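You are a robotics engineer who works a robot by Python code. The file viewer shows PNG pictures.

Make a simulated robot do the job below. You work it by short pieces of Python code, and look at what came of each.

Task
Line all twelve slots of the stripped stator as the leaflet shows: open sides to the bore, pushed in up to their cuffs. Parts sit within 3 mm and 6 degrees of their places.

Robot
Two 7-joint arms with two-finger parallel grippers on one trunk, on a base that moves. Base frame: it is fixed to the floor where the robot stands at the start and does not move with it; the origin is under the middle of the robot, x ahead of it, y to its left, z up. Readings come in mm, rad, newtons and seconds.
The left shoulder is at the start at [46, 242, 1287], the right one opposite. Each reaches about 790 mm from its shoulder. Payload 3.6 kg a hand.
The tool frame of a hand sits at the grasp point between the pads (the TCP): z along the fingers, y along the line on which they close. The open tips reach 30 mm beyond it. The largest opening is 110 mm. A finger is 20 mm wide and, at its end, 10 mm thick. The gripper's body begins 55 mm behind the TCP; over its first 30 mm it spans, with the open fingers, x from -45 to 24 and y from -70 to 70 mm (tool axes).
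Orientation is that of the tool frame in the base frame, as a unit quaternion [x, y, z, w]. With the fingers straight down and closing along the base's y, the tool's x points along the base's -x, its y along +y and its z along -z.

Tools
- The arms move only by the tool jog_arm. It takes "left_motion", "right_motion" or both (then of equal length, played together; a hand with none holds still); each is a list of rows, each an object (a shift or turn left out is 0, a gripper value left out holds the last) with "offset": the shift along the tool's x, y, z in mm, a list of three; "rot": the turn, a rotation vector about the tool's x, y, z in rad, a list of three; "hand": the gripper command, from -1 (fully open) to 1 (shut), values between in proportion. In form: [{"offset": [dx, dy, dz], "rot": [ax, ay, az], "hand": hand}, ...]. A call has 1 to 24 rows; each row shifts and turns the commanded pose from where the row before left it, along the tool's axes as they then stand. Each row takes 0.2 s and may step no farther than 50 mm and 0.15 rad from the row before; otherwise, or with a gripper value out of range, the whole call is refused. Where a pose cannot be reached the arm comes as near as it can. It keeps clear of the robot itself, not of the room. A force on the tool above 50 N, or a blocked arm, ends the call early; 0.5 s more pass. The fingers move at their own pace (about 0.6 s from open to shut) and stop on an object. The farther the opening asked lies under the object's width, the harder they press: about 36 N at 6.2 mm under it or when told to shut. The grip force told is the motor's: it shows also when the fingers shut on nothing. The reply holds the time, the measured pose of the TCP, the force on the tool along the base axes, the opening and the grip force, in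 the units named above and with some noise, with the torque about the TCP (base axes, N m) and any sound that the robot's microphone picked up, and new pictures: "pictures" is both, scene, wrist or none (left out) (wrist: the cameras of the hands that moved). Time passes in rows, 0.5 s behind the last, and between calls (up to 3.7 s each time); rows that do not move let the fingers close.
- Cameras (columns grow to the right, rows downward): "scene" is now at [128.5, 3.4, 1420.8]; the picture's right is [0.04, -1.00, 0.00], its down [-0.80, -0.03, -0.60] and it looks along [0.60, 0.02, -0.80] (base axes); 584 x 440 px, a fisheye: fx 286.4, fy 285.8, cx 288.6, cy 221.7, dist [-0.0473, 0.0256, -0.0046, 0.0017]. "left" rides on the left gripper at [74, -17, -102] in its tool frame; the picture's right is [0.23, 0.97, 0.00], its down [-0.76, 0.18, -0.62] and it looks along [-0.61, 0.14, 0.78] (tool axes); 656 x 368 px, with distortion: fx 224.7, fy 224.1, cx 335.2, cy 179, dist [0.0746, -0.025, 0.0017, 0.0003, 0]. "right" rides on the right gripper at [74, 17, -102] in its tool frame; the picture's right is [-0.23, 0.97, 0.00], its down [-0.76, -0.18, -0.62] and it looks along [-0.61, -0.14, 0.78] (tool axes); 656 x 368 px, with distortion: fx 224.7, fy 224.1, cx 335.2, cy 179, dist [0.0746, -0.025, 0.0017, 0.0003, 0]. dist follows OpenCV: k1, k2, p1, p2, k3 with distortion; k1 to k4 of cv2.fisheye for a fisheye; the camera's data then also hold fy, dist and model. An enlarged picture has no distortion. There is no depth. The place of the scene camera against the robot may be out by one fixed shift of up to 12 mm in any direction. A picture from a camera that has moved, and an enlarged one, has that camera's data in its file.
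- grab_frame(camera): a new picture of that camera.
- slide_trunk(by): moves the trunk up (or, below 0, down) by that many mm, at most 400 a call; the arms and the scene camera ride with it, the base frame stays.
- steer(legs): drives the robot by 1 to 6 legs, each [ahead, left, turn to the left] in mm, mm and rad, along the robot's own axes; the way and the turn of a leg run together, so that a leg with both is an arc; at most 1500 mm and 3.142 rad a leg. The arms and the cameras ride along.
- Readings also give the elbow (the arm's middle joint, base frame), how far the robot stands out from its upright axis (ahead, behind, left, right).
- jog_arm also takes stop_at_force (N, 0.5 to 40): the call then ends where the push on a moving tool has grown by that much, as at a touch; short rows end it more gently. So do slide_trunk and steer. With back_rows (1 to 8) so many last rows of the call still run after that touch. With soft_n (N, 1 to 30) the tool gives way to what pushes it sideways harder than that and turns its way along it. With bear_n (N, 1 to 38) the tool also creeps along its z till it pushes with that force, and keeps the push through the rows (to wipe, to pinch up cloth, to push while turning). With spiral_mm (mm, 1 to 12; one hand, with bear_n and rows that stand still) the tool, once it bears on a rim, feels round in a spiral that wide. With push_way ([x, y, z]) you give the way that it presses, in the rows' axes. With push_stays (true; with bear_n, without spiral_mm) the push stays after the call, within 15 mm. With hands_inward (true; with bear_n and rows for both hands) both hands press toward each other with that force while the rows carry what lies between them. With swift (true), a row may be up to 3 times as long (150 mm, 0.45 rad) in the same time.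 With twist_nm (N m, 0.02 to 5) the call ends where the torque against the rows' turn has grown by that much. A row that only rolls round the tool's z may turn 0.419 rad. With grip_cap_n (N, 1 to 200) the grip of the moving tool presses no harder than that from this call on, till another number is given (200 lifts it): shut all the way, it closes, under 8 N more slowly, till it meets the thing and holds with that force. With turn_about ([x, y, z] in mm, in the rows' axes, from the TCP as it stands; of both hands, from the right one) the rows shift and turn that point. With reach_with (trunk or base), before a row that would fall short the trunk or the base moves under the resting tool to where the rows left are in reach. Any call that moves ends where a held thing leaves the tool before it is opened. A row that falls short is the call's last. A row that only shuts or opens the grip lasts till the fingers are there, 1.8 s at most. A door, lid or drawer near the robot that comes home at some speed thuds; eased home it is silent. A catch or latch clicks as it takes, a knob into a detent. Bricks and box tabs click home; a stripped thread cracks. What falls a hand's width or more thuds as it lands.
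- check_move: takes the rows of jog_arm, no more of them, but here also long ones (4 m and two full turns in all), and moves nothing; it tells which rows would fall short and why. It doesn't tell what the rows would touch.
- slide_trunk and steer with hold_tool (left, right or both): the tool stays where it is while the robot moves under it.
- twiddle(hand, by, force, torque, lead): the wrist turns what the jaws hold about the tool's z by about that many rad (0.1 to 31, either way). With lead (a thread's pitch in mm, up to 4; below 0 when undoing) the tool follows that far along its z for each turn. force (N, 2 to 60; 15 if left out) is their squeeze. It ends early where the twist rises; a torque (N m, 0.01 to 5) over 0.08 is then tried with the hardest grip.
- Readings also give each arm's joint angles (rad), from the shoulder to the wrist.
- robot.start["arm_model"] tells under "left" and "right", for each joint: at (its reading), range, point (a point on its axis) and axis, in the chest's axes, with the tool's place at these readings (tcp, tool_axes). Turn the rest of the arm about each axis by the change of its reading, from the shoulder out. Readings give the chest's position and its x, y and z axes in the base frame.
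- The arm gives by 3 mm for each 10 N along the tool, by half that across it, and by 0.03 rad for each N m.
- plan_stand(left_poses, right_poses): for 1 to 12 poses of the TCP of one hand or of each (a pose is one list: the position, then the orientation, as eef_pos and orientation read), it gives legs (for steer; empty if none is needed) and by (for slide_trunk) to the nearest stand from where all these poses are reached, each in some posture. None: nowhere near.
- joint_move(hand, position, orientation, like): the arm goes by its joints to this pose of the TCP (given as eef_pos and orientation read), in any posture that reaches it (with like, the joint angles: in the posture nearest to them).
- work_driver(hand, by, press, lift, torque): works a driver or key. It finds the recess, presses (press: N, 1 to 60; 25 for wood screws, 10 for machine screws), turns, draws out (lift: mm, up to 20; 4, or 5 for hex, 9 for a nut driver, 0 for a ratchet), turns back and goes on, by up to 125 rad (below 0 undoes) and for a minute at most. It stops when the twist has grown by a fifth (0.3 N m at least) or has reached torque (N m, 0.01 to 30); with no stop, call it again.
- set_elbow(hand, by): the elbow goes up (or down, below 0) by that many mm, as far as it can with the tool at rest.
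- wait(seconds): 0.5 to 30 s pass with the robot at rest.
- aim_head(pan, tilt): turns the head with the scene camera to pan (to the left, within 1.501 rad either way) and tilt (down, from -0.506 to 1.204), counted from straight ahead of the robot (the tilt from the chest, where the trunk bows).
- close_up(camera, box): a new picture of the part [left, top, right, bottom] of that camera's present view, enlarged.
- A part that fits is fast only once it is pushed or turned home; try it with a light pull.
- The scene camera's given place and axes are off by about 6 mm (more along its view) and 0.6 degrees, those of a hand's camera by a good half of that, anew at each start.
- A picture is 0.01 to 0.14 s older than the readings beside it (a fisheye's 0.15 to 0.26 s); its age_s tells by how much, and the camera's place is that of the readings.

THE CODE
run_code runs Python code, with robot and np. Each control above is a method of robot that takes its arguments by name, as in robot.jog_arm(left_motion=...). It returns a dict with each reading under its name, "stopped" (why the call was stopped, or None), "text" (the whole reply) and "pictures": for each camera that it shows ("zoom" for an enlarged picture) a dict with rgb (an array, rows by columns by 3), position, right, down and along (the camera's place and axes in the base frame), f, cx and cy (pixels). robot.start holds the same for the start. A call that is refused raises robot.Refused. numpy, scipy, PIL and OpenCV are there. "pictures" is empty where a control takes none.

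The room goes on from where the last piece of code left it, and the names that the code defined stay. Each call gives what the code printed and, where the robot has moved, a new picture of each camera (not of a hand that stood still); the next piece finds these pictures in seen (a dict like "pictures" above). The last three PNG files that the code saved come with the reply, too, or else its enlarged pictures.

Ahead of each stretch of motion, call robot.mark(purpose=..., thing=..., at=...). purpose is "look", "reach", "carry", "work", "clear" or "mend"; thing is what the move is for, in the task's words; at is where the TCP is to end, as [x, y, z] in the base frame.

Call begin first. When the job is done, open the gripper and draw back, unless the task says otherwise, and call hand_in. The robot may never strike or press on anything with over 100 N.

Request:
begin()

```text
The code runs in /workdir/runs/start0.
clock: 0.0
left_eef_pos: [410.3, 255.4, 1311.9]
left_orientation: [-0.001, 1.0, 0.0, 0.001]
left_force: [0.4, 0.3, -0.6]
left_wrist_torque: [0.02, -0.02, 0.02]
left_width: 110.1
left_gripper_force: 0.0
left_joint angles: [2.48, 0.84, -1.979, 1.784, 2.861, -2.101, 1.588]
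left_elbow: [205.6, 456.0, 1451.2]
right_eef_pos: [329.2, -115.7, 1336.4]
right_orientation: [0.0, 1.0, 0.0, -0.001]
right_force: [-0.5, 0.1, 0.0]
right_wrist_torque: [0.0, -0.05, 0.05]
right_width: 110.2
right_gripper_force: 0.0
right_joint angles: [2.234, 0.576, -1.436, 1.923, -1.744, 2.257, -2.496]
right_elbow: [276.0, -384.2, 1445.9]
trunk travel left (down, up): [-402.0, 361.0]
robot x, y, heading: [0.7, -1.3, -0.0]
stands out: [463.0, 272.0, 531.0, 450.0]
chest position: [26.1, 0.4, 1288.2]
chest axes: [[0.9974, 0.0, -0.0722], [0.0, 1.0, -0.0001], [0.0722, 0.0001, 0.9974]]
head pan, tilt: [0.04, 0.929]
at 0 s; pictures: scene, right, left
```

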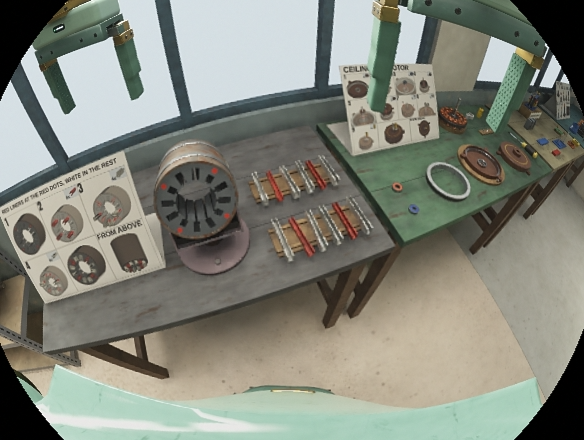

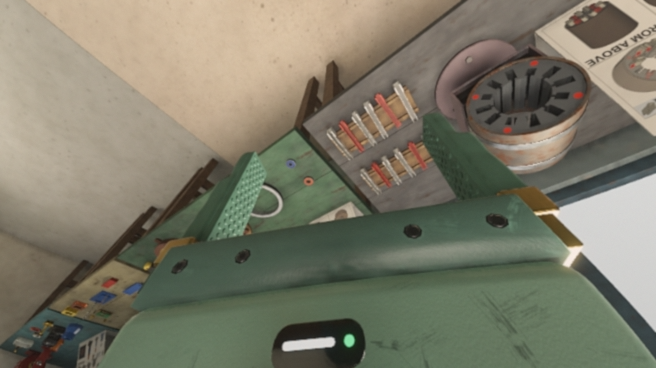

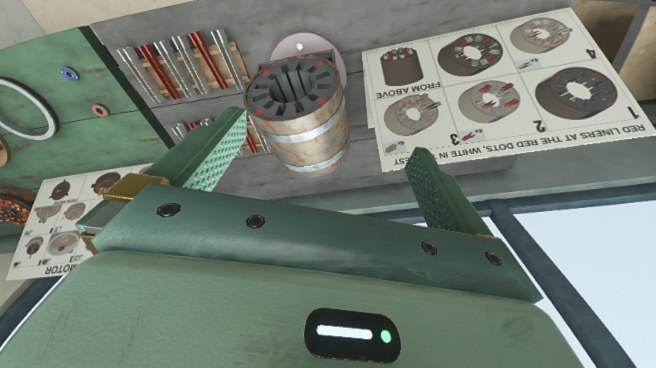

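```python
print(robot.start.keys())
print(robot.start['arm_model'])
r1=robot.close_up(camera='scene',box=[0,145,170,310])
r2=robot.close_up(camera='scene',box=[140,130,260,280])
r3=robot.close_up(camera='scene',box=[240,145,385,270])
for r in (r1,r2,r3):
    z=r['pictures']['zoom']; print({k:(v if k!='rgb' else v.shape) for k,v in z.items()})
print({c:{k:(v if k!='rgb' else v.shape) for k,v in z.items()} for c,z in robot.start['pictures'].items()})
```

```text
dict_keys(['stopped', 'text', 'clock', 'left_eef_pos', 'left_orientation', 'left_force', 'left_wrist_torque', 'left_width', 'left_gripper_force', 'left_joint angles', 'left_elbow', 'right_eef_pos', 'right_orientation', 'right_force', 'right_wrist_torque', 'right_width', 'right_gripper_force', 'right_joint angles', 'right_elbow', 'trunk travel left (down, up)', 'robot x, y, heading', 'stands out', 'chest position', 'chest axes', 'head pan, tilt', 'pictures', 'arm_model'])
{'left': {'at': [2.48064, 0.83898, -1.97973, 1.78442, 2.8599, -2.10138, 1.58773], 'range': [[-1.15192, 2.96706], [-0.40143, 2.56563], [-2.56563, 2.56563], [0.03491, 2.51327], [-2.86234, 2.86234], [-2.86234, 2.86234], [-3.00197, 3.00197]], 'point': [[19.4, 173.6, 0.2], [19.4, 241.6, 0.2], [57.8, 311.3, 49.6], [168.7, 455.9, 173.5], [242.9, 403.5, 206.6], [366.2, 255.3, 241.2], [370.2, 255.3, 186.3]], 'axis': [[0.0, -1.0, -0.0001], [-0.7896, 0.0, 0.6136], [-0.41, -0.7439, -0.5277], [0.543, 0.2657, -0.7965], [-0.6293, 0.7569, -0.1765], [-0.9003, 0.0138, 0.4351], [-0.0735, 0.0006, 0.9973]], 'slides': [False, False, False, False, False, False, False], 'tcp': [380.1, 255.2, 51.7], 'tool_axes': [[-0.9973, -0.0012, -0.0735], [-0.0012, 1.0, -0.0006], [0.0735, -0.0006, -0.9973]]}, 'right': {'at': [2.2342, 0.57613, -1.43641, 1.92423, -1.74323, 2.25671, -2.49634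], 'range': [[-1.15192, 2.96706], [-0.40143, 2.56563], [-2.56563, 2.56563], [0.03491, 2.51327], [-2.86234, 2.86234], [-2.86234, 2.86234], [-3.00197, 3.00197]], 'point': [[19.4, -173.8, 0.2], [19.4, -241.8, 0.2], [81.3, -292.8, 48.6], [235.5, -387.5, 174.2], [265.6, -304.8, 214.2], [283.8, -115.2, 259.7], [287.7, -115.2, 204.8]], 'axis': [[0.0, -1.0, -0.0001], [0.6161, 0.0001, -0.7877], [0.6605, -0.5448, 0.5166], [-0.6681, -0.1125, 0.7356], [0.0929, 0.9682, 0.2324], [-0.4841, 0.6917, -0.5359], [0.0716, 0.0004, -0.9974]], 'slides': [False, False, False, False, False, False, False], 'tcp': [297.4, -115.1, 70.2], 'tool_axes': [[-0.9974, -0.0006, -0.0716], [-0.0007, 1.0, 0.0004], [0.0716, 0.0004, -0.9974]]}}
{'position': array([ 128.5,    3.4, 1420.8]), 'right': array([ 0.0398, -0.9992,  0.    ]), 'down': array([-0.8006, -0.0319, -0.5983]), 'along': array([ 0.5978,  0.0238, -0.8013]), 'f': 433.3, 'cx': 775.9, 'cy': 274.4, 'age_s': 0.221, 'rgb': (584, 584, 3)}
{'position': array([ 128.5,    3.4, 1420.8]), 'right': array([ 0.0398, -0.9992,  0.    ]), 'down': array([-0.8006, -0.0319, -0.5983]), 'along': array([ 0.5978,  0.0238, -0.8013]), 'f': 962.8, 'cx': 631.9, 'cy': 360.7, 'age_s': 0.221, 'rgb': (584, 584, 3)}
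{'position': array([ 128.5,    3.4, 1420.8]), 'right': array([ 0.0398, -0.9992,  0.    ]), 'down': array([-0.8006, -0.0319, -0.5983]), 'along': array([ 0.5978,  0.0238, -0.8013]), 'f': 1083.6, 'cx': 191.3, 'cy': 351.7, 'age_s': 0.221, 'rgb': (584, 584, 3)}
{'scene': {'position': array([ 128.5,    3.4, 1420.8]), 'right': array([ 0.0398, -0.9992,  0.    ]), 'down': array([-0.8006, -0.0319, -0.5983]), 'along': array([ 0.5978,  0.0238, -0.8013]), 'f': 286.4, 'cx': 288.6, 'cy': 221.7, 'fy': 285.8, 'dist': array([-0.0473,  0.0256, -0.0046,  0.0017]), 'model': 'fisheye', 'age_s': 0.221, 'rgb': (440, 584, 3)}, 'right': {'position': array([ 254.8,  -98.9, 1437.1]), 'right': array([2.262e-01, 9.741e-01, 7.000e-04]), 'down': array([ 0.7629, -0.1777,  0.6217]), 'along': array([ 0.6057, -0.1401, -0.7833]), 'f': 224.7, 'cx': 335.2, 'cy': 179.0, 'fy': 224.1, 'dist': array([ 0.0746, -0.025 ,  0.0017,  0.0003,  0.    ]), 'model': 'radial', 'age_s': 0.106, 'rgb': (368, 656, 3)}, 'left': {'position': array([ 335.8,  238.7, 1412.6]), 'right': array([-0.2284,  0.9736, -0.0011]), 'down': array([0.761 , 0.1792, 0.6234]), 'along': array([ 0.6071,  0.1416, -0.7819]), 'f': 224.7, 'cx': 335.2, 'cy': 179.0, 'fy': 224.1, 'dist': array([ 0.0746, -0.025 ,  0.0017,  0.0003,  0.    ]), 'model': 'radial', 'age_s': 0.099, 'rgb': (368, 656, 3)}}
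at 0 s; pictures: 002_zoom.png, 003_zoom.png, 004_zoom.png
```

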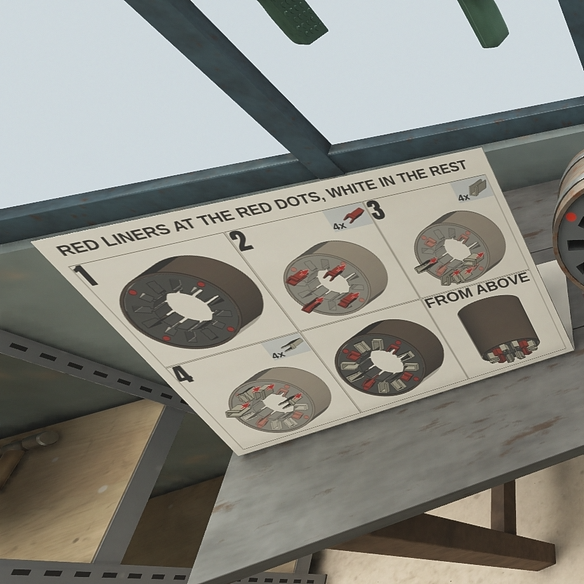

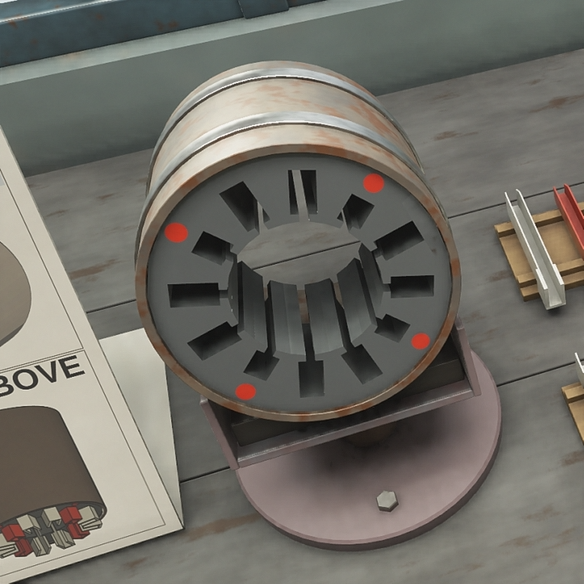

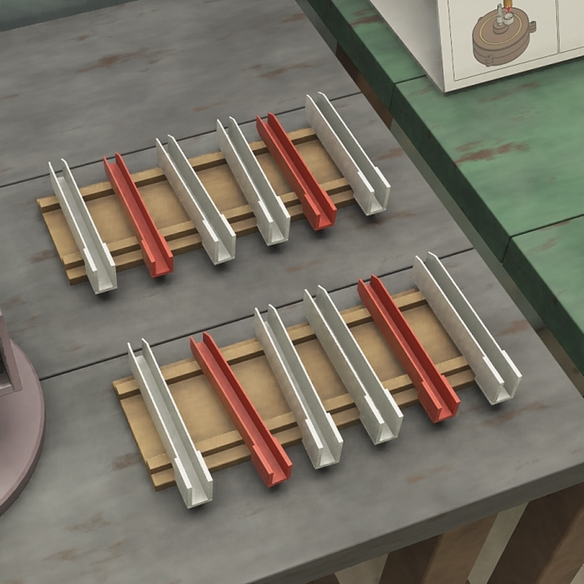

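```python
r1=robot.close_up(camera='scene',box=[40,190,95,245])
r2=robot.close_up(camera='scene',box=[78,165,138,230])
r3=robot.close_up(camera='scene',box=[22,245,77,300])
```

```text
at 0 s; pictures: 005_zoom.png, 006_zoom.png, 007_zoom.png
```

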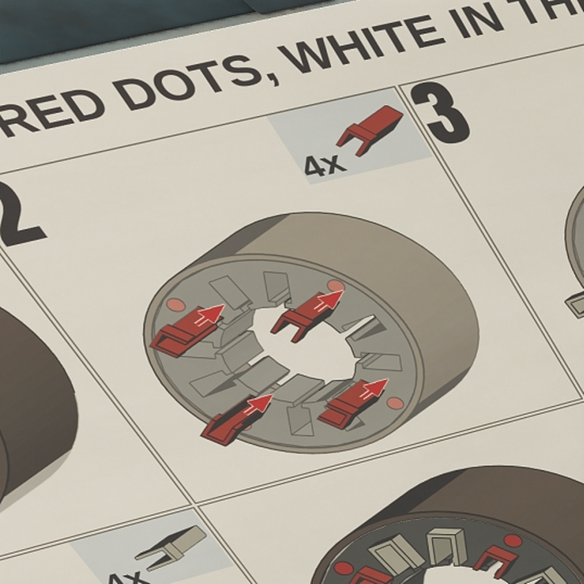

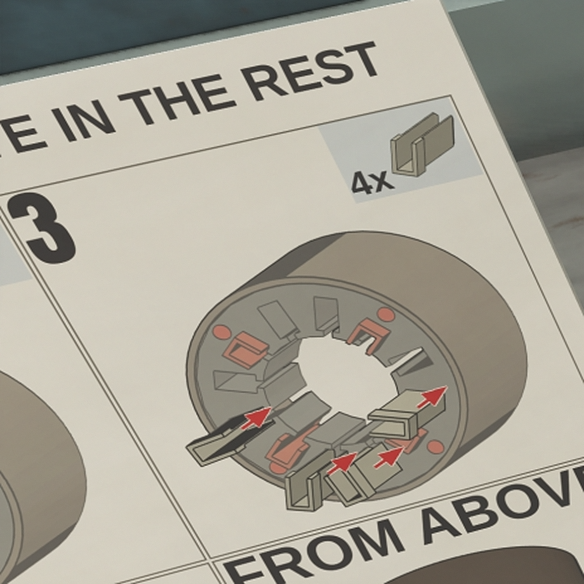

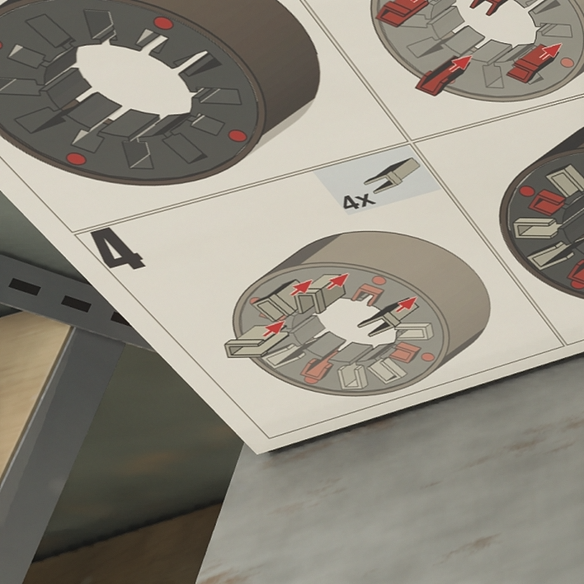

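```python
r1=robot.close_up(camera='scene',box=[62,238,112,290])
r2=robot.close_up(camera='scene',box=[100,222,155,280])
r3=robot.close_up(camera='scene',box=[150,152,242,244])
```

```text
at 0 s; pictures: 008_zoom.png, 009_zoom.png, 010_zoom.png
```

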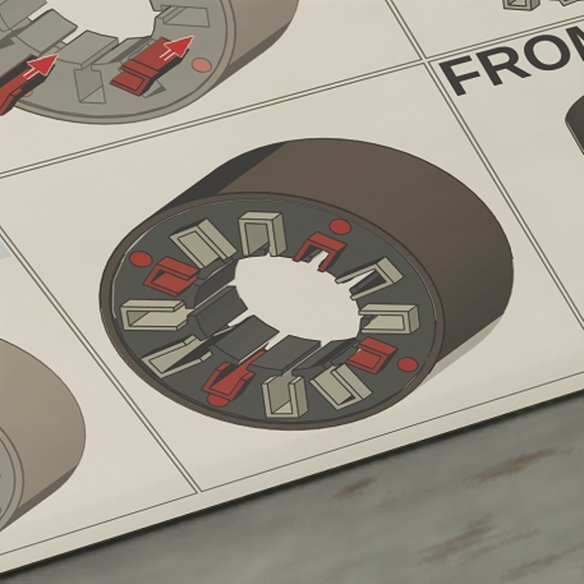

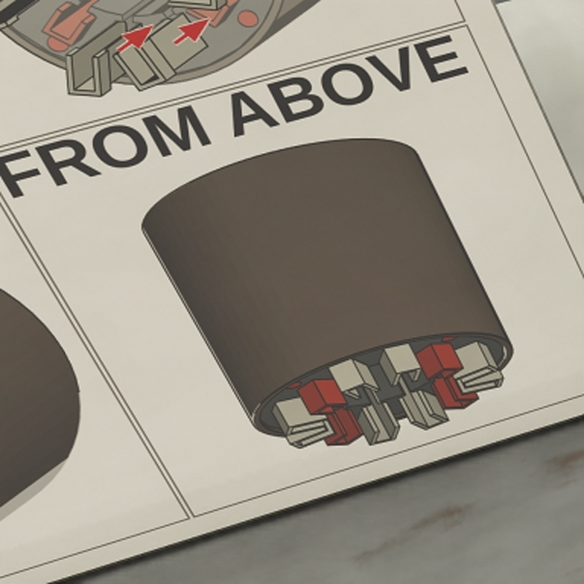

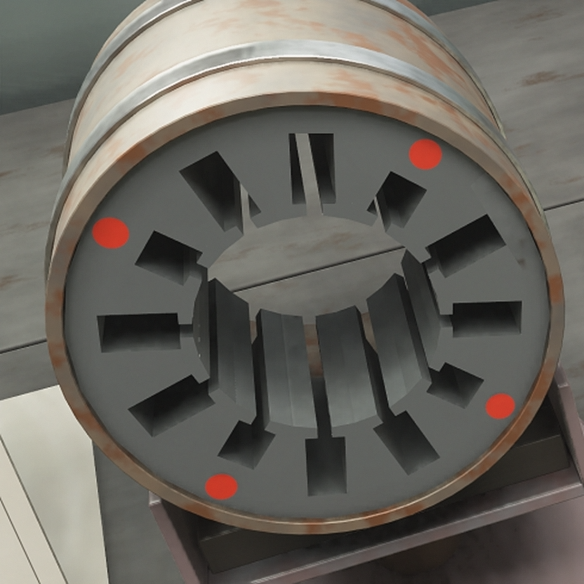

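```python
r1=robot.close_up(camera='left',box=[235,30,365,180])
r2=robot.close_up(camera='right',box=[435,30,600,185])
r3=robot.close_up(camera='left',box=[365,20,535,175])
```

```text
at 0 s; pictures: 011_zoom.png, 012_zoom.png, 013_zoom.png
```

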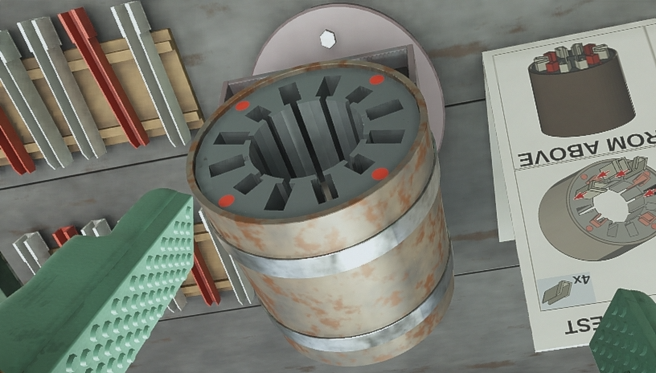

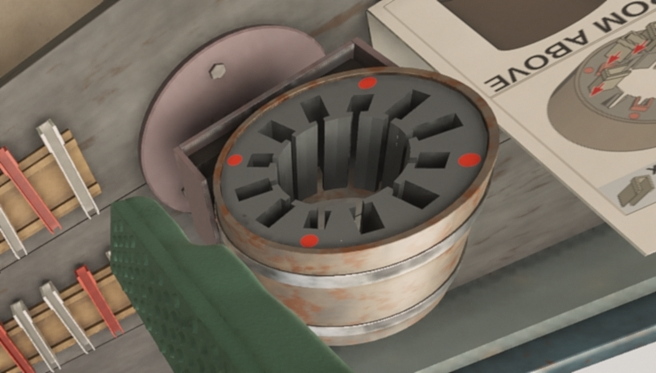

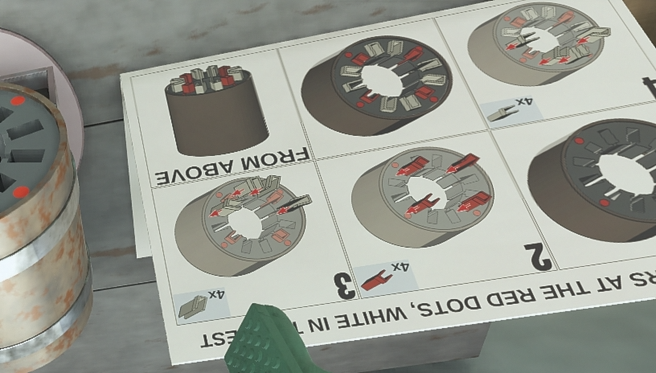

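```python
import cv2, pickle
from scipy.spatial.transform import Rotation as Rot
from scipy.optimize import least_squares
from PIL import Image
np.set_printoptions(precision=3,suppress=True,linewidth=160)
def zoom(cam,box):
    return robot.close_up(camera=cam,box=[int(b) for b in box])['pictures']['zoom']
def camR(p): return np.array([p['right'],p['down'],p['along']]).T
def proj(p,X):
    X=np.atleast_2d(np.array(X,float)); c=(X-p['position'])@camR(p)
    x=c[:,0]/c[:,2]; y=c[:,1]/c[:,2]
    m=p.get('model')
    if m=='fisheye':
        r=np.hypot(x,y); t=np.arctan(r); k=p['dist']
        td=t*(1+k[0]*t**2+k[1]*t**4+k[2]*t**6+k[3]*t**8); s=td/np.maximum(r,1e-9); x=x*s;y=y*s
    elif m=='radial':
        k=p['dist']; r2=x*x+y*y; s=1+k[0]*r2+k[1]*r2**2+k[4]*r2**3
        x,y=x*s+2*k[2]*x*y+k[3]*(r2+2*x*x), y*s+k[2]*(r2+2*y*y)+2*k[3]*x*y
    return np.c_[p['f']*x+p['cx'],p.get('fy',p['f'])*y+p['cy']]
def ray(p,uv):
    uv=np.atleast_2d(np.array(uv,float))
    K=np.array([[p['f'],0,p['cx']],[0,p.get('fy',p['f']),p['cy']],[0,0,1]])
    m=p.get('model')
    if m=='fisheye': n=cv2.fisheye.undistortPoints(uv[:,None],K,np.array(p['dist']))[:,0]
    elif m=='radial': n=cv2.undistortPoints(uv[:,None],K,np.array(p['dist']))[:,0]
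    else: n=np.c_[(uv[:,0]-K[0,2])/K[0,0],(uv[:,1]-K[1,2])/K[1,1]]
    d=np.c_[n,np.ones(len(n))]@camR(p).T
    return d/np.linalg.norm(d,axis=1)[:,None]
def tri(obs):
    A=np.zeros((3,3));b=np.zeros(3)
    for p,uv in obs:
        d=ray(p,uv)[0];M=np.eye(3)-np.outer(d,d);A+=M;b+=M@p['position']
    X=np.linalg.solve(A,b)
    res=[np.linalg.norm(np.cross(X-p['position'],ray(p,uv)[0])) for p,uv in obs]
    return X,np.array(res)
def onplane(p,uv,P0,n):
    d=ray(p,uv); n=np.array(n,float); t=((np.array(P0)-p['position'])@n)/(d@n); return p['position']+d*t[:,None]
def save(a,name): Image.fromarray(np.ascontiguousarray(a).astype(np.uint8)).save(name)
def reddots(p,minA=40):
    a=p['rgb'].astype(int); m=((a[...,0]-a[...,1]>70)&(a[...,0]-a[...,2]>70)&(a[...,1]<100)).astype(np.uint8)
    n,l,st,c=cv2.connectedComponentsWithStats(m)
    return [(c[i],st[i,4]) for i in range(1,n) if st[i,4]>minA]
zs=zoom('scene',[150,152,242,244]); zl=zoom('left',[235,52,350,128]); zr=zoom('right',[455,50,605,140])
for z in (zs,zl,zr): print({k:v for k,v in z.items() if k!='rgb'}); print(reddots(z))
```

```text
{'position': array([ 128.5,    3.4, 1420.8]), 'right': array([ 0.04 , -0.999,  0.   ]), 'down': array([-0.801, -0.032, -0.598]), 'along': array([ 0.598,  0.024, -0.801]), 'f': 1533.3, 'cx': 836.1, 'cy': 436.9, 'age_s': 0.221}
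[(array([424.803, 153.9  ]), np.int32(757)), (array([110.297, 232.558]), np.int32(871)), (array([499.713, 405.765]), np.int32(557)), (array([220.861, 486.257]), np.int32(626))]
{'position': array([ 335.8,  238.7, 1412.6]), 'right': array([-0.228,  0.974, -0.001]), 'down': array([0.761, 0.179, 0.623]), 'along': array([ 0.607,  0.142, -0.782]), 'f': 1122.6, 'cx': 537.4, 'cy': 624.9, 'age_s': 0.099}
[(array([460.085,  52.813]), np.int32(353)), (array([196.009, 104.021]), np.int32(330)), (array([466.733, 237.991]), np.int32(539)), (array([164.528, 291.054]), np.int32(485))]
{'position': array([ 254.8,  -98.9, 1437.1]), 'right': array([0.226, 0.974, 0.001]), 'down': array([ 0.763, -0.178,  0.622]), 'along': array([ 0.606, -0.14 , -0.783]), 'f': 953.7, 'cx': -461.0, 'cy': 532.3, 'age_s': 0.106}
[(array([344.416,  59.841]), np.int32(435)), (array([518.827, 191.66 ]), np.int32(652)), (array([116.948, 191.779]), np.int32(344)), (array([244.568, 330.192]), np.int32(495))]
at 0 s; pictures: 014_zoom.png, 015_zoom.png, 016_zoom.png
```

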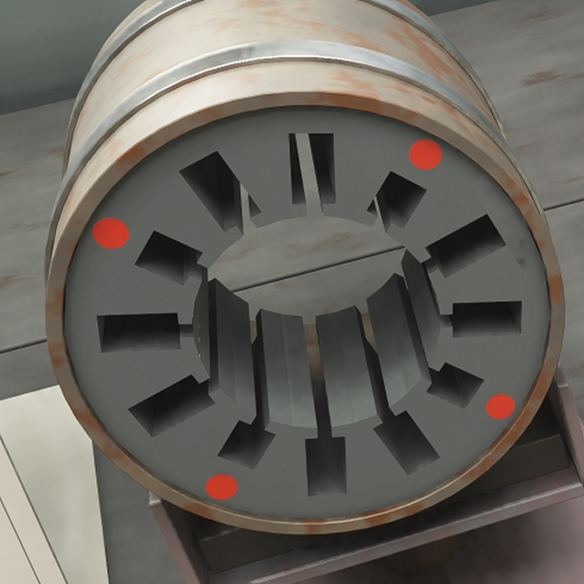

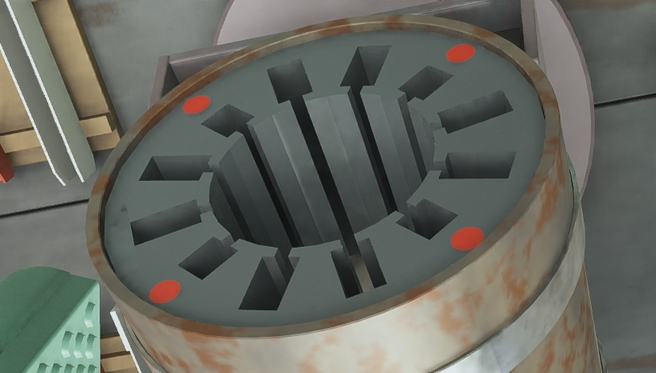

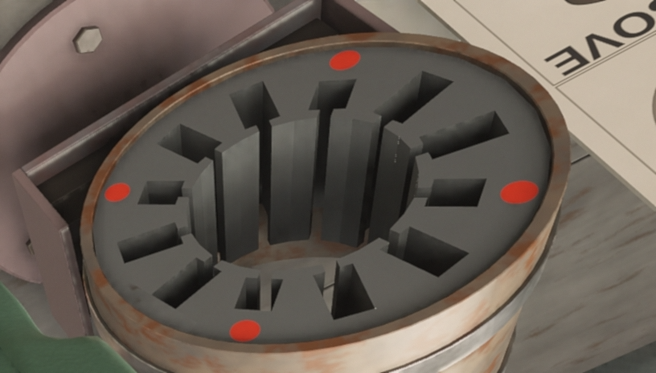

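```python
ds=[c for c,a in reddots(zs)];dl=[c for c,a in reddots(zl)];dr=[c for c,a in reddots(zr)]
dots={'UR':(ds[0],dl[3],dr[3]),'UL':(ds[1],dl[2],dr[1]),'LR':(ds[2],dl[1],dr[2]),'LL':(ds[3],dl[0],dr[0])}
D={}
for k,(a,b,c) in dots.items():
    D[k],res=tri([(zs,a),(zl,b),(zr,c)]); print(k,D[k],res,tri([(zl,b),(zr,c)]))
P=np.array(list(D.values()));C=P.mean(0);u,s,vt=np.linalg.svd(P-C);print(C,s,vt[2],np.linalg.norm(P-C,axis=1))
za=zoom('scene',[262,205,322,268]);zb=zoom('scene',[315,190,380,250]);zc=zoom('scene',[245,157,303,212])
```

```text
UR [ 501.764  153.759 1066.919] [2.579 2.53  2.285] (array([ 502.462,  153.354, 1063.63 ]), array([1.707, 1.707]))
UL [ 462.427  245.201 1067.004] [3.203 1.956 3.142] (array([ 463.446,  244.867, 1063.223]), array([1.668, 1.668]))
LR [471.091 140.402 972.323] [1.661 2.244 2.128] (array([471.423, 139.951, 970.   ]), array([1.89, 1.89]))
LL [431.787 232.179 972.184] [2.549 1.82  2.865] (array([432.355, 231.514, 969.631]), array([1.879, 1.879]))
[ 466.767  192.885 1019.607] [100.416  99.692   0.113] [ 0.867  0.372 -0.332] [70.669 70.726 70.774 70.828]
at 0 s; pictures: 017_zoom.png, 018_zoom.png, 019_zoom.png
```

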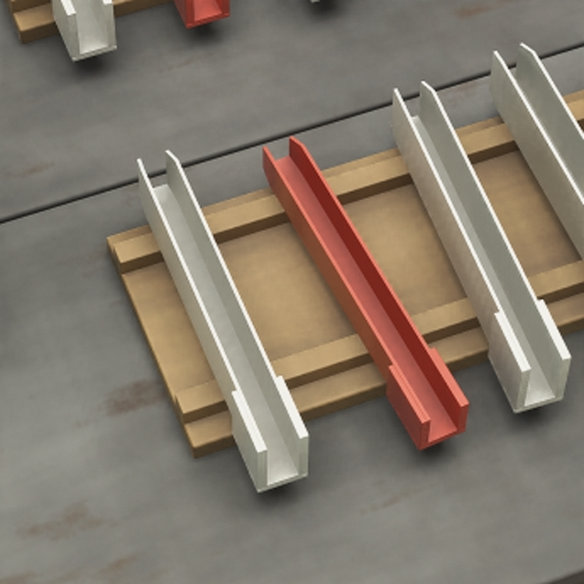

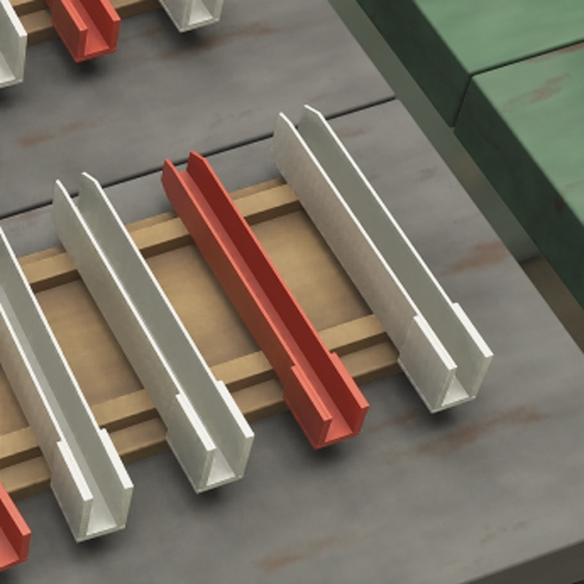

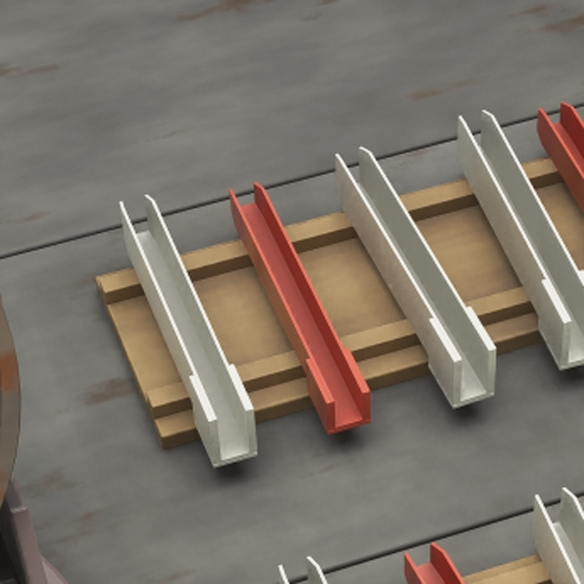

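```python
zl2=zoom('left',[110,25,255,110]); zr2=zoom('right',[320,78,430,162]); zr3=zoom('right',[350,135,450,200])
for z in (za,zb,zc,zl2,zr2,zr3): print(z['f'],z['cx'],z['cy'],z['rgb'].shape)
```

```text
2178.6 265.4 176.5 (584, 584, 3)
2178.6 -172.3 305.5 (584, 584, 3)
2178.6 406.6 582.8 (584, 584, 3)
1003.4 981.5 669.2 (373, 656, 3)
1007.4 152.1 448.8 (373, 656, 3)
1288.4 -38.0 252.3 (373, 656, 3)
at 0 s; pictures: 020_zoom.png, 021_zoom.png, 022_zoom.png
```

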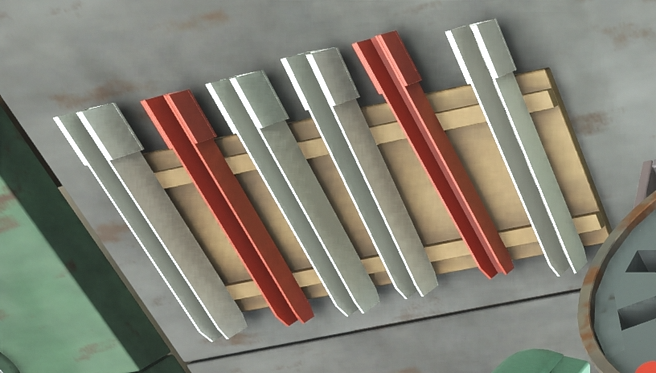

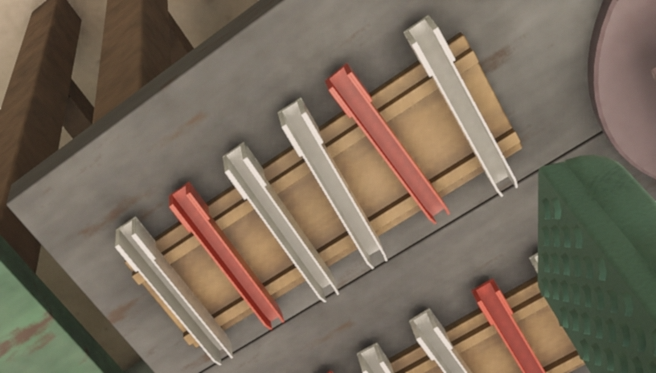

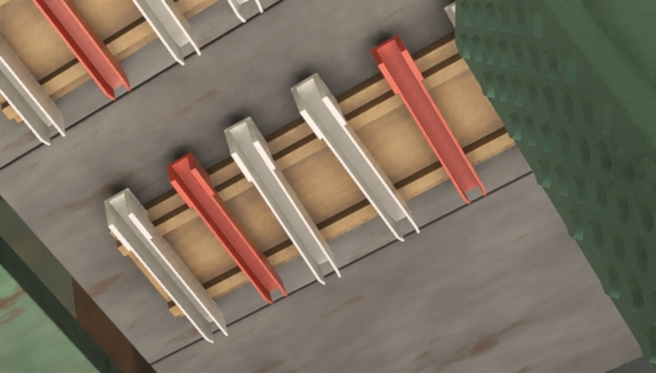

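```python
for nm,obs in {'tipL':[(za,(139,160)),(zl2,(575,273)),(zr2,(517,187))],'tipR':[(za,(169,151)),(zl2,(558,277)),(zr2,(501,196))],
 'rearL':[(za,(263,450)),(zl2,(474,25))],'rearR':[(za,(304,437)),(zl2,(449,31))],'cfL':[(za,(236,392)),(zl2,(494,77))],'cfR':[(za,(279,378)),(zl2,(468,84))],
 'botL':[(za,(258,492)),(zl2,(496,19))],'rackcornertop':[(za,(195,451)),(zl2,(547,68)),(zr2,(463,35))],
 'tip6L':[(zb,(279,114)),(zl2,(228,338)),(zr2,(232,357))],'tip6R':[(zb,(307,105)),(zl2,(212,341)),(zr2,(220,364))]}.items():
    print(nm,*tri(obs))
ax=vt[2]*np.sign(vt[2][0]); e1=np.cross(ax,[0,0,1]);e1/=np.linalg.norm(e1); e2=np.cross(e1,ax); print(ax,e1,e2)
def rectify(p,O,u,v,ur,vr,s):
    U,V=np.meshgrid(np.arange(ur[0],ur[1],1/s),np.arange(vr[1],vr[0],-1/s))
    X=O+U.reshape(-1,1)*u+V.reshape(-1,1)*v; q=proj(p,X).astype(np.float32)
    return cv2.remap(p['rgb'],q[:,0].reshape(U.shape),q[:,1].reshape(U.shape),cv2.INTER_CUBIC)
Cs=onplane(zs,ds,C,ax).mean(0)
im=rectify(zs,Cs,e1,e2,(-90,90),(-90,90),6)
save(np.clip(im*1.6,0,255),'rect.png')
```

```text
tipL [555.372  61.652 853.817] [0.956 2.487 1.652]
tipR [559.93   52.252 852.906] [1.127 2.414 1.418]
rearL [447.387  17.913 855.981] [1.733 1.733]
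rearR [452.735   5.92  855.183] [1.717 1.717]
cfL [466.736  26.478 857.127] [1.222 1.222]
cfR [472.851  13.699 856.131] [1.124 1.124]
botL [446.911  19.226 831.577] [1.396 1.396]
rackcornertop [466.49   39.511 822.341] [0.651 2.996 2.568]
tip6L [ 637.785 -131.262  854.202] [2.452 3.551 1.32 ]
tip6R [ 641.653 -140.656  854.493] [3.054 3.758 1.147]
[ 0.867  0.372 -0.332] [ 0.394 -0.919  0.   ] [0.305 0.131 0.943]
at 0 s; pictures: rect.png
```

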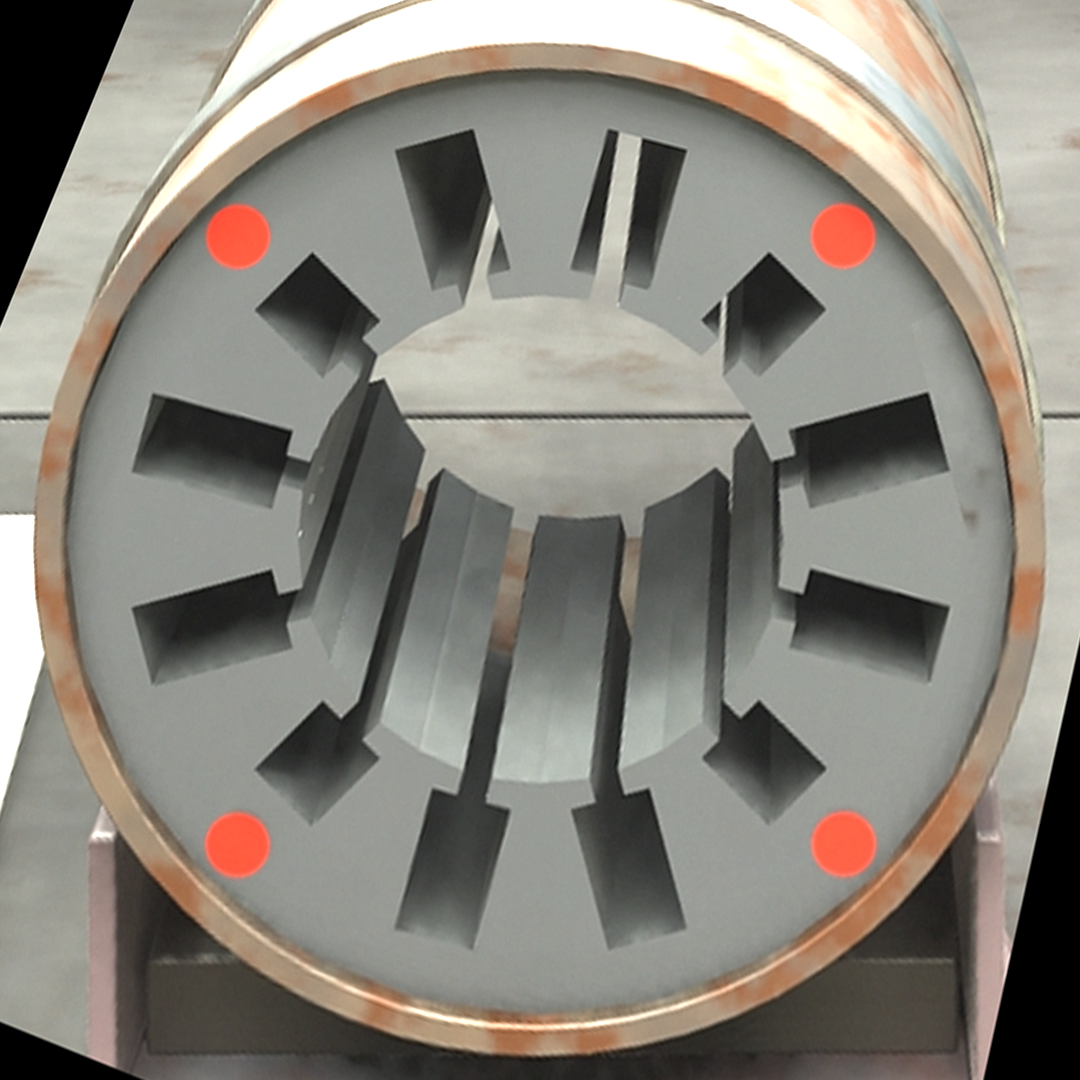

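```python
AM=robot.start['arm_model']
def fk(side,q,full=False):
    m=AM[side]; R=np.eye(3); t=np.zeros(3); pts=[];axs=[]
    for i in range(7):
        p=R@np.array(m['point'][i])+t; a=R@np.array(m['axis'][i]); a/=np.linalg.norm(a)
        pts.append(p);axs.append(a)
        th=q[i]-m['at'][i]; K=np.array([[0,-a[2],a[1]],[a[2],0,-a[0]],[-a[1],a[0],0]])
        Ri=np.eye(3)+np.sin(th)*K+(1-np.cos(th))*K@K
        R=Ri@R; t=Ri@(t-p)+p
    P=R@np.array(m['tcp'])+t; RR=R@np.array(m['tool_axes']).T
    if full: return P,RR,np.array(pts),np.array(axs)
    return P,RR
S=robot.start
Rc=np.array(S['chest axes']).T; pc=np.array(S['chest position'])
P,RR,pts,_=fk('right',S['right_joint angles'],True); print(Rc@P+pc,Rc@RR, pts@Rc.T+pc)
def ik(side,P,R,q0,it=60,mid=0.05):
    rg=np.array(AM[side]['range']); q=np.array(q0,float); qm=rg.mean(1); h=(rg[:,1]-rg[:,0])/2
    for k in range(it):
        p,r,pts,axs=fk(side,q,True)
        e=np.r_[(P-p)/300,Rot.from_matrix(R@r.T).as_rotvec()]
        J=np.r_[np.cross(axs,p-pts).T/300,axs.T]
        Jp=J.T@np.linalg.inv(J@J.T+1e-3*np.eye(6))
        g=-((q-qm)/h)**5*(mid if k<it-5 else 0)
        dq=Jp@e+(np.eye(7)-Jp@J)@g
        n=np.abs(dq).max()
        if n>0.3: dq*=0.3/n
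        q=np.clip(q+dq,rg[:,0],rg[:,1])
    return q,np.linalg.norm(e[:3])*300,np.linalg.norm(e[3:])
sc=robot.start['pictures']['scene']
tc=onplane(sc,[(42,352),(393,245),(317,126),(215,307)],[0,0,815],[0,0,1]); print(tc)
yaw=np.radians(23.2); U=np.array([np.cos(yaw),np.sin(yaw),0]); W=np.array([-np.sin(yaw),np.cos(yaw),0]); Z=np.array([0,0,1.])
print(tc@U,tc@W)
cf=onplane(zc,[(230,412),(345,385),(472,350)],[0,0,855],Z); print(cf@U,cf@W)
z1=zoom('scene',[355,0,450,120]); z2=zoom('scene',[20,0,160,130]); z3=zoom('right',[130,90,600,330])
```

```text
[ 328.107 -114.634 1336.988] [[-1.     0.001 -0.   ]
 [ 0.001  1.     0.001]
 [ 0.     0.001 -1.   ]] [[  45.464 -173.4   1287.016]
 [  45.464 -241.4   1287.023]
 [ 110.712 -292.385 1330.824]
 [ 273.605 -387.048 1444.957]
 [ 306.574 -304.402 1482.748]
 [ 328.142 -114.855 1526.977]
 [ 328.092 -114.82  1471.938]]
[[ 109.47   675.934  815.   ]
 [ 515.049 -254.979  815.   ]
 [1033.525  -67.236  815.   ]
 [ 331.958  178.622  815.   ]]
[366.897 372.953 923.462 375.481] [ 578.15  -437.26  -468.948   33.406]
[604.292 601.855 601.399] [-167.747 -208.974 -256.387]
at 0 s; pictures: 023_zoom.png, 024_zoom.png, 025_zoom.png
```

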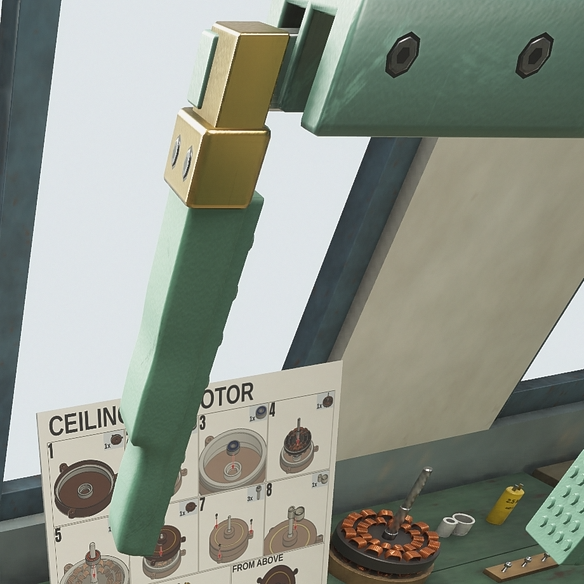

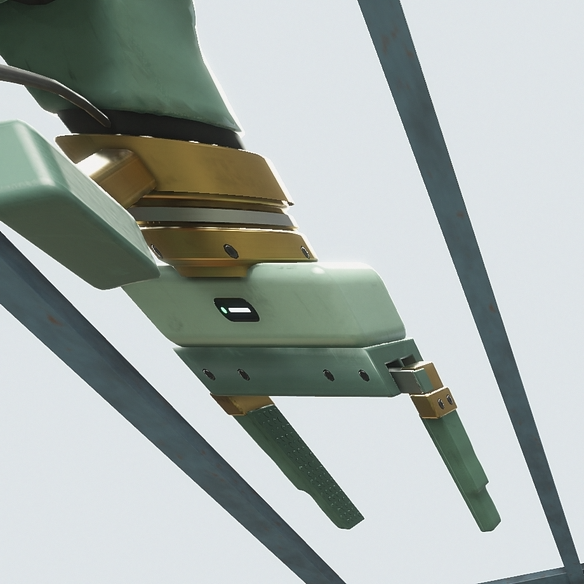

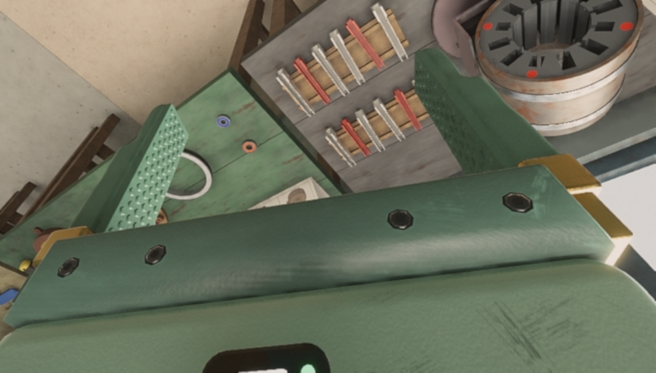

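```python
import time
def Rtool(d,o,a):
    # d: liner axis (toward tip), o: open side direction, a: pitch
    z=np.cos(a)*d-np.sin(a)*o; x=np.sin(a)*d+np.cos(a)*o
    return np.array([x,np.cross(z,x),z]).T
t20=np.radians(20)
axT=np.array([np.cos(t20),0,-np.sin(t20)]); upT=np.array([np.sin(t20),0,np.cos(t20)]); CT=np.array([505,-5,1019.])
def insT(roll,a,back):
    o=Rot.from_rotvec(axT*roll).apply(upT); R=Rtool(axT,o,a)
    return CT-o*56-axT*back-R[:,2]*24,R
def pickT(u,w,a):
    R=Rtool(np.array([1.,0,0]),Z,a); return np.array([u,w,844.])-R[:,2]*24,R
def tochest(P,R,st):
    u0,w0,h,dz=st; Rb=Rot.from_rotvec([0,0,h]).as_matrix()
    Pb=Rb.T@(P-np.array([u0,w0,dz])); return Rc.T@(Pb-pc),Rc.T@Rb.T@R
rg=np.array(AM['right']['range'])
def margin(q): return np.minimum(q-rg[:,0],rg[:,1]-q).min()
rng=np.random.default_rng(0)
st=(-60,60,0,0); a=np.radians(35)
def sols(P,R,n=25):
    out=[]
    for i in range(n):
        q,ep,er=ik('right',*tochest(P,R,st),rng.uniform(rg[:,0],rg[:,1]),it=80,mid=0.2)
        if ep<1 and er<0.01 and not any(np.abs(q-o).max()<0.4 for o in out): out.append(q)
    return out
t=time.time()
def elb(q): return Rc@fk('right',q,True)[2][3]+pc
print('pick')
for q in sols(*pickT(430,-250,a)): print(q,round(margin(q),2),elb(q))
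for r in (-165,-90,0,90,165):
    print('roll',r)
    for q in sols(*insT(np.radians(r),a,70)): print(q,round(margin(q),2),elb(q))
print(time.time()-t)
```

```text
pick
[ 0.169  0.839 -0.727  1.777 -0.028 -0.784 -1.713] 0.74 [  88.823 -460.536 1067.232]
[ 0.054 -0.297  0.521  1.777  0.633 -0.97   2.607] 0.1 [  65.365 -163.93   984.02 ]
[ 0.256  0.894 -0.864  1.778  2.661  0.809  1.143] 0.2 [ 103.149 -470.77  1081.426]
[ 0.654  1.002 -1.416  1.777 -0.114 -0.91  -1.16 ] 0.74 [ 154.941 -488.814 1128.881]
[ 0.658  1.003 -1.421  1.778  2.547  0.911  1.504] 0.32 [ 155.409 -488.829 1129.23 ]
roll -165
[-0.025 -0.289 -0.404  1.839  1.143  0.514 -1.586] 0.11 [  43.696 -141.596  989.96 ]
[ 0.224  0.089 -0.766  1.839 -1.174 -1.084  1.906] 0.49 [ 113.589 -249.085  981.227]
[ 1.413  0.228 -2.17   1.839  0.715 -2.737 -2.793] 0.13 [ 342.985 -288.272 1200.462]
roll -90
[ 0.169 -0.316 -0.55   1.795 -0.878 -1.577  2.813] 0.09 [  98.501 -129.869  998.998]
[ 1.775 -0.06  -2.342  1.795  1.781 -2.448 -1.323] 0.22 [ 355.623 -201.655 1307.735]
[ 0.26  -0.189 -0.663  1.795  1.353  1.789 -1.306] 0.21 [ 124.886 -165.238  993.591]
roll 0
[ 1.814  0.291 -2.173  1.981 -2.699  1.37   1.599] 0.16 [ 349.618 -307.833 1322.853]
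[ 1.312  0.452 -1.616  1.981  1.187 -1.831 -0.985] 0.53 [ 322.639 -351.289 1190.55 ]
[ 0.387 -0.071 -0.556  1.981  2.153  2.192 -0.29 ] 0.33 [ 165.141 -203.997  999.814]
[ 0.686  0.261 -0.919  1.981  0.947 -2.213 -1.389] 0.53 [ 237.009 -299.449 1045.877]
roll 90
[ 0.949  0.655 -1.425  2.059  0.032 -0.892  0.139] 0.45 [ 251.998 -408.655 1120.956]
[ 1.706  0.445 -2.318  2.059  2.417  1.175 -2.656] 0.25 [ 337.047 -356.223 1285.64 ]
[ 0.692  0.591 -1.125  2.059  2.843  0.854  2.481] 0.02 [ 214.802 -393.404 1071.549]
[ 0.656  0.576 -1.082  2.059  0.168 -0.85  -0.267] 0.45 [ 209.006 -389.803 1064.672]
[ 0.294  0.284 -0.623  2.059  0.447 -0.897 -0.95 ] 0.45 [ 135.577 -312.492  995.413]
roll 165
[-0.086 -0.385 -0.235  1.906 -1.973  0.079  1.276] 0.02 [  28.425 -117.983  999.469]
[ 0.648  0.456 -1.275  1.906 -0.755 -1.326  1.736] 0.61 [ 211.988 -353.792 1046.506]
[-0.067 -0.318 -0.284  1.906  2.759  0.03   2.9  ] 0.08 [  32.496 -136.093  992.146]
[-0.066 -0.314 -0.286  1.906 -0.516 -0.032 -0.075] 0.09 [  32.785 -137.166  991.753]
[ 0.733  0.475 -1.375  1.906  1.645  1.419 -2.144] 0.61 [ 228.329 -358.608 1061.118]
4.638366222381592
at 0 s; pictures: none, as the robot has not moved
```

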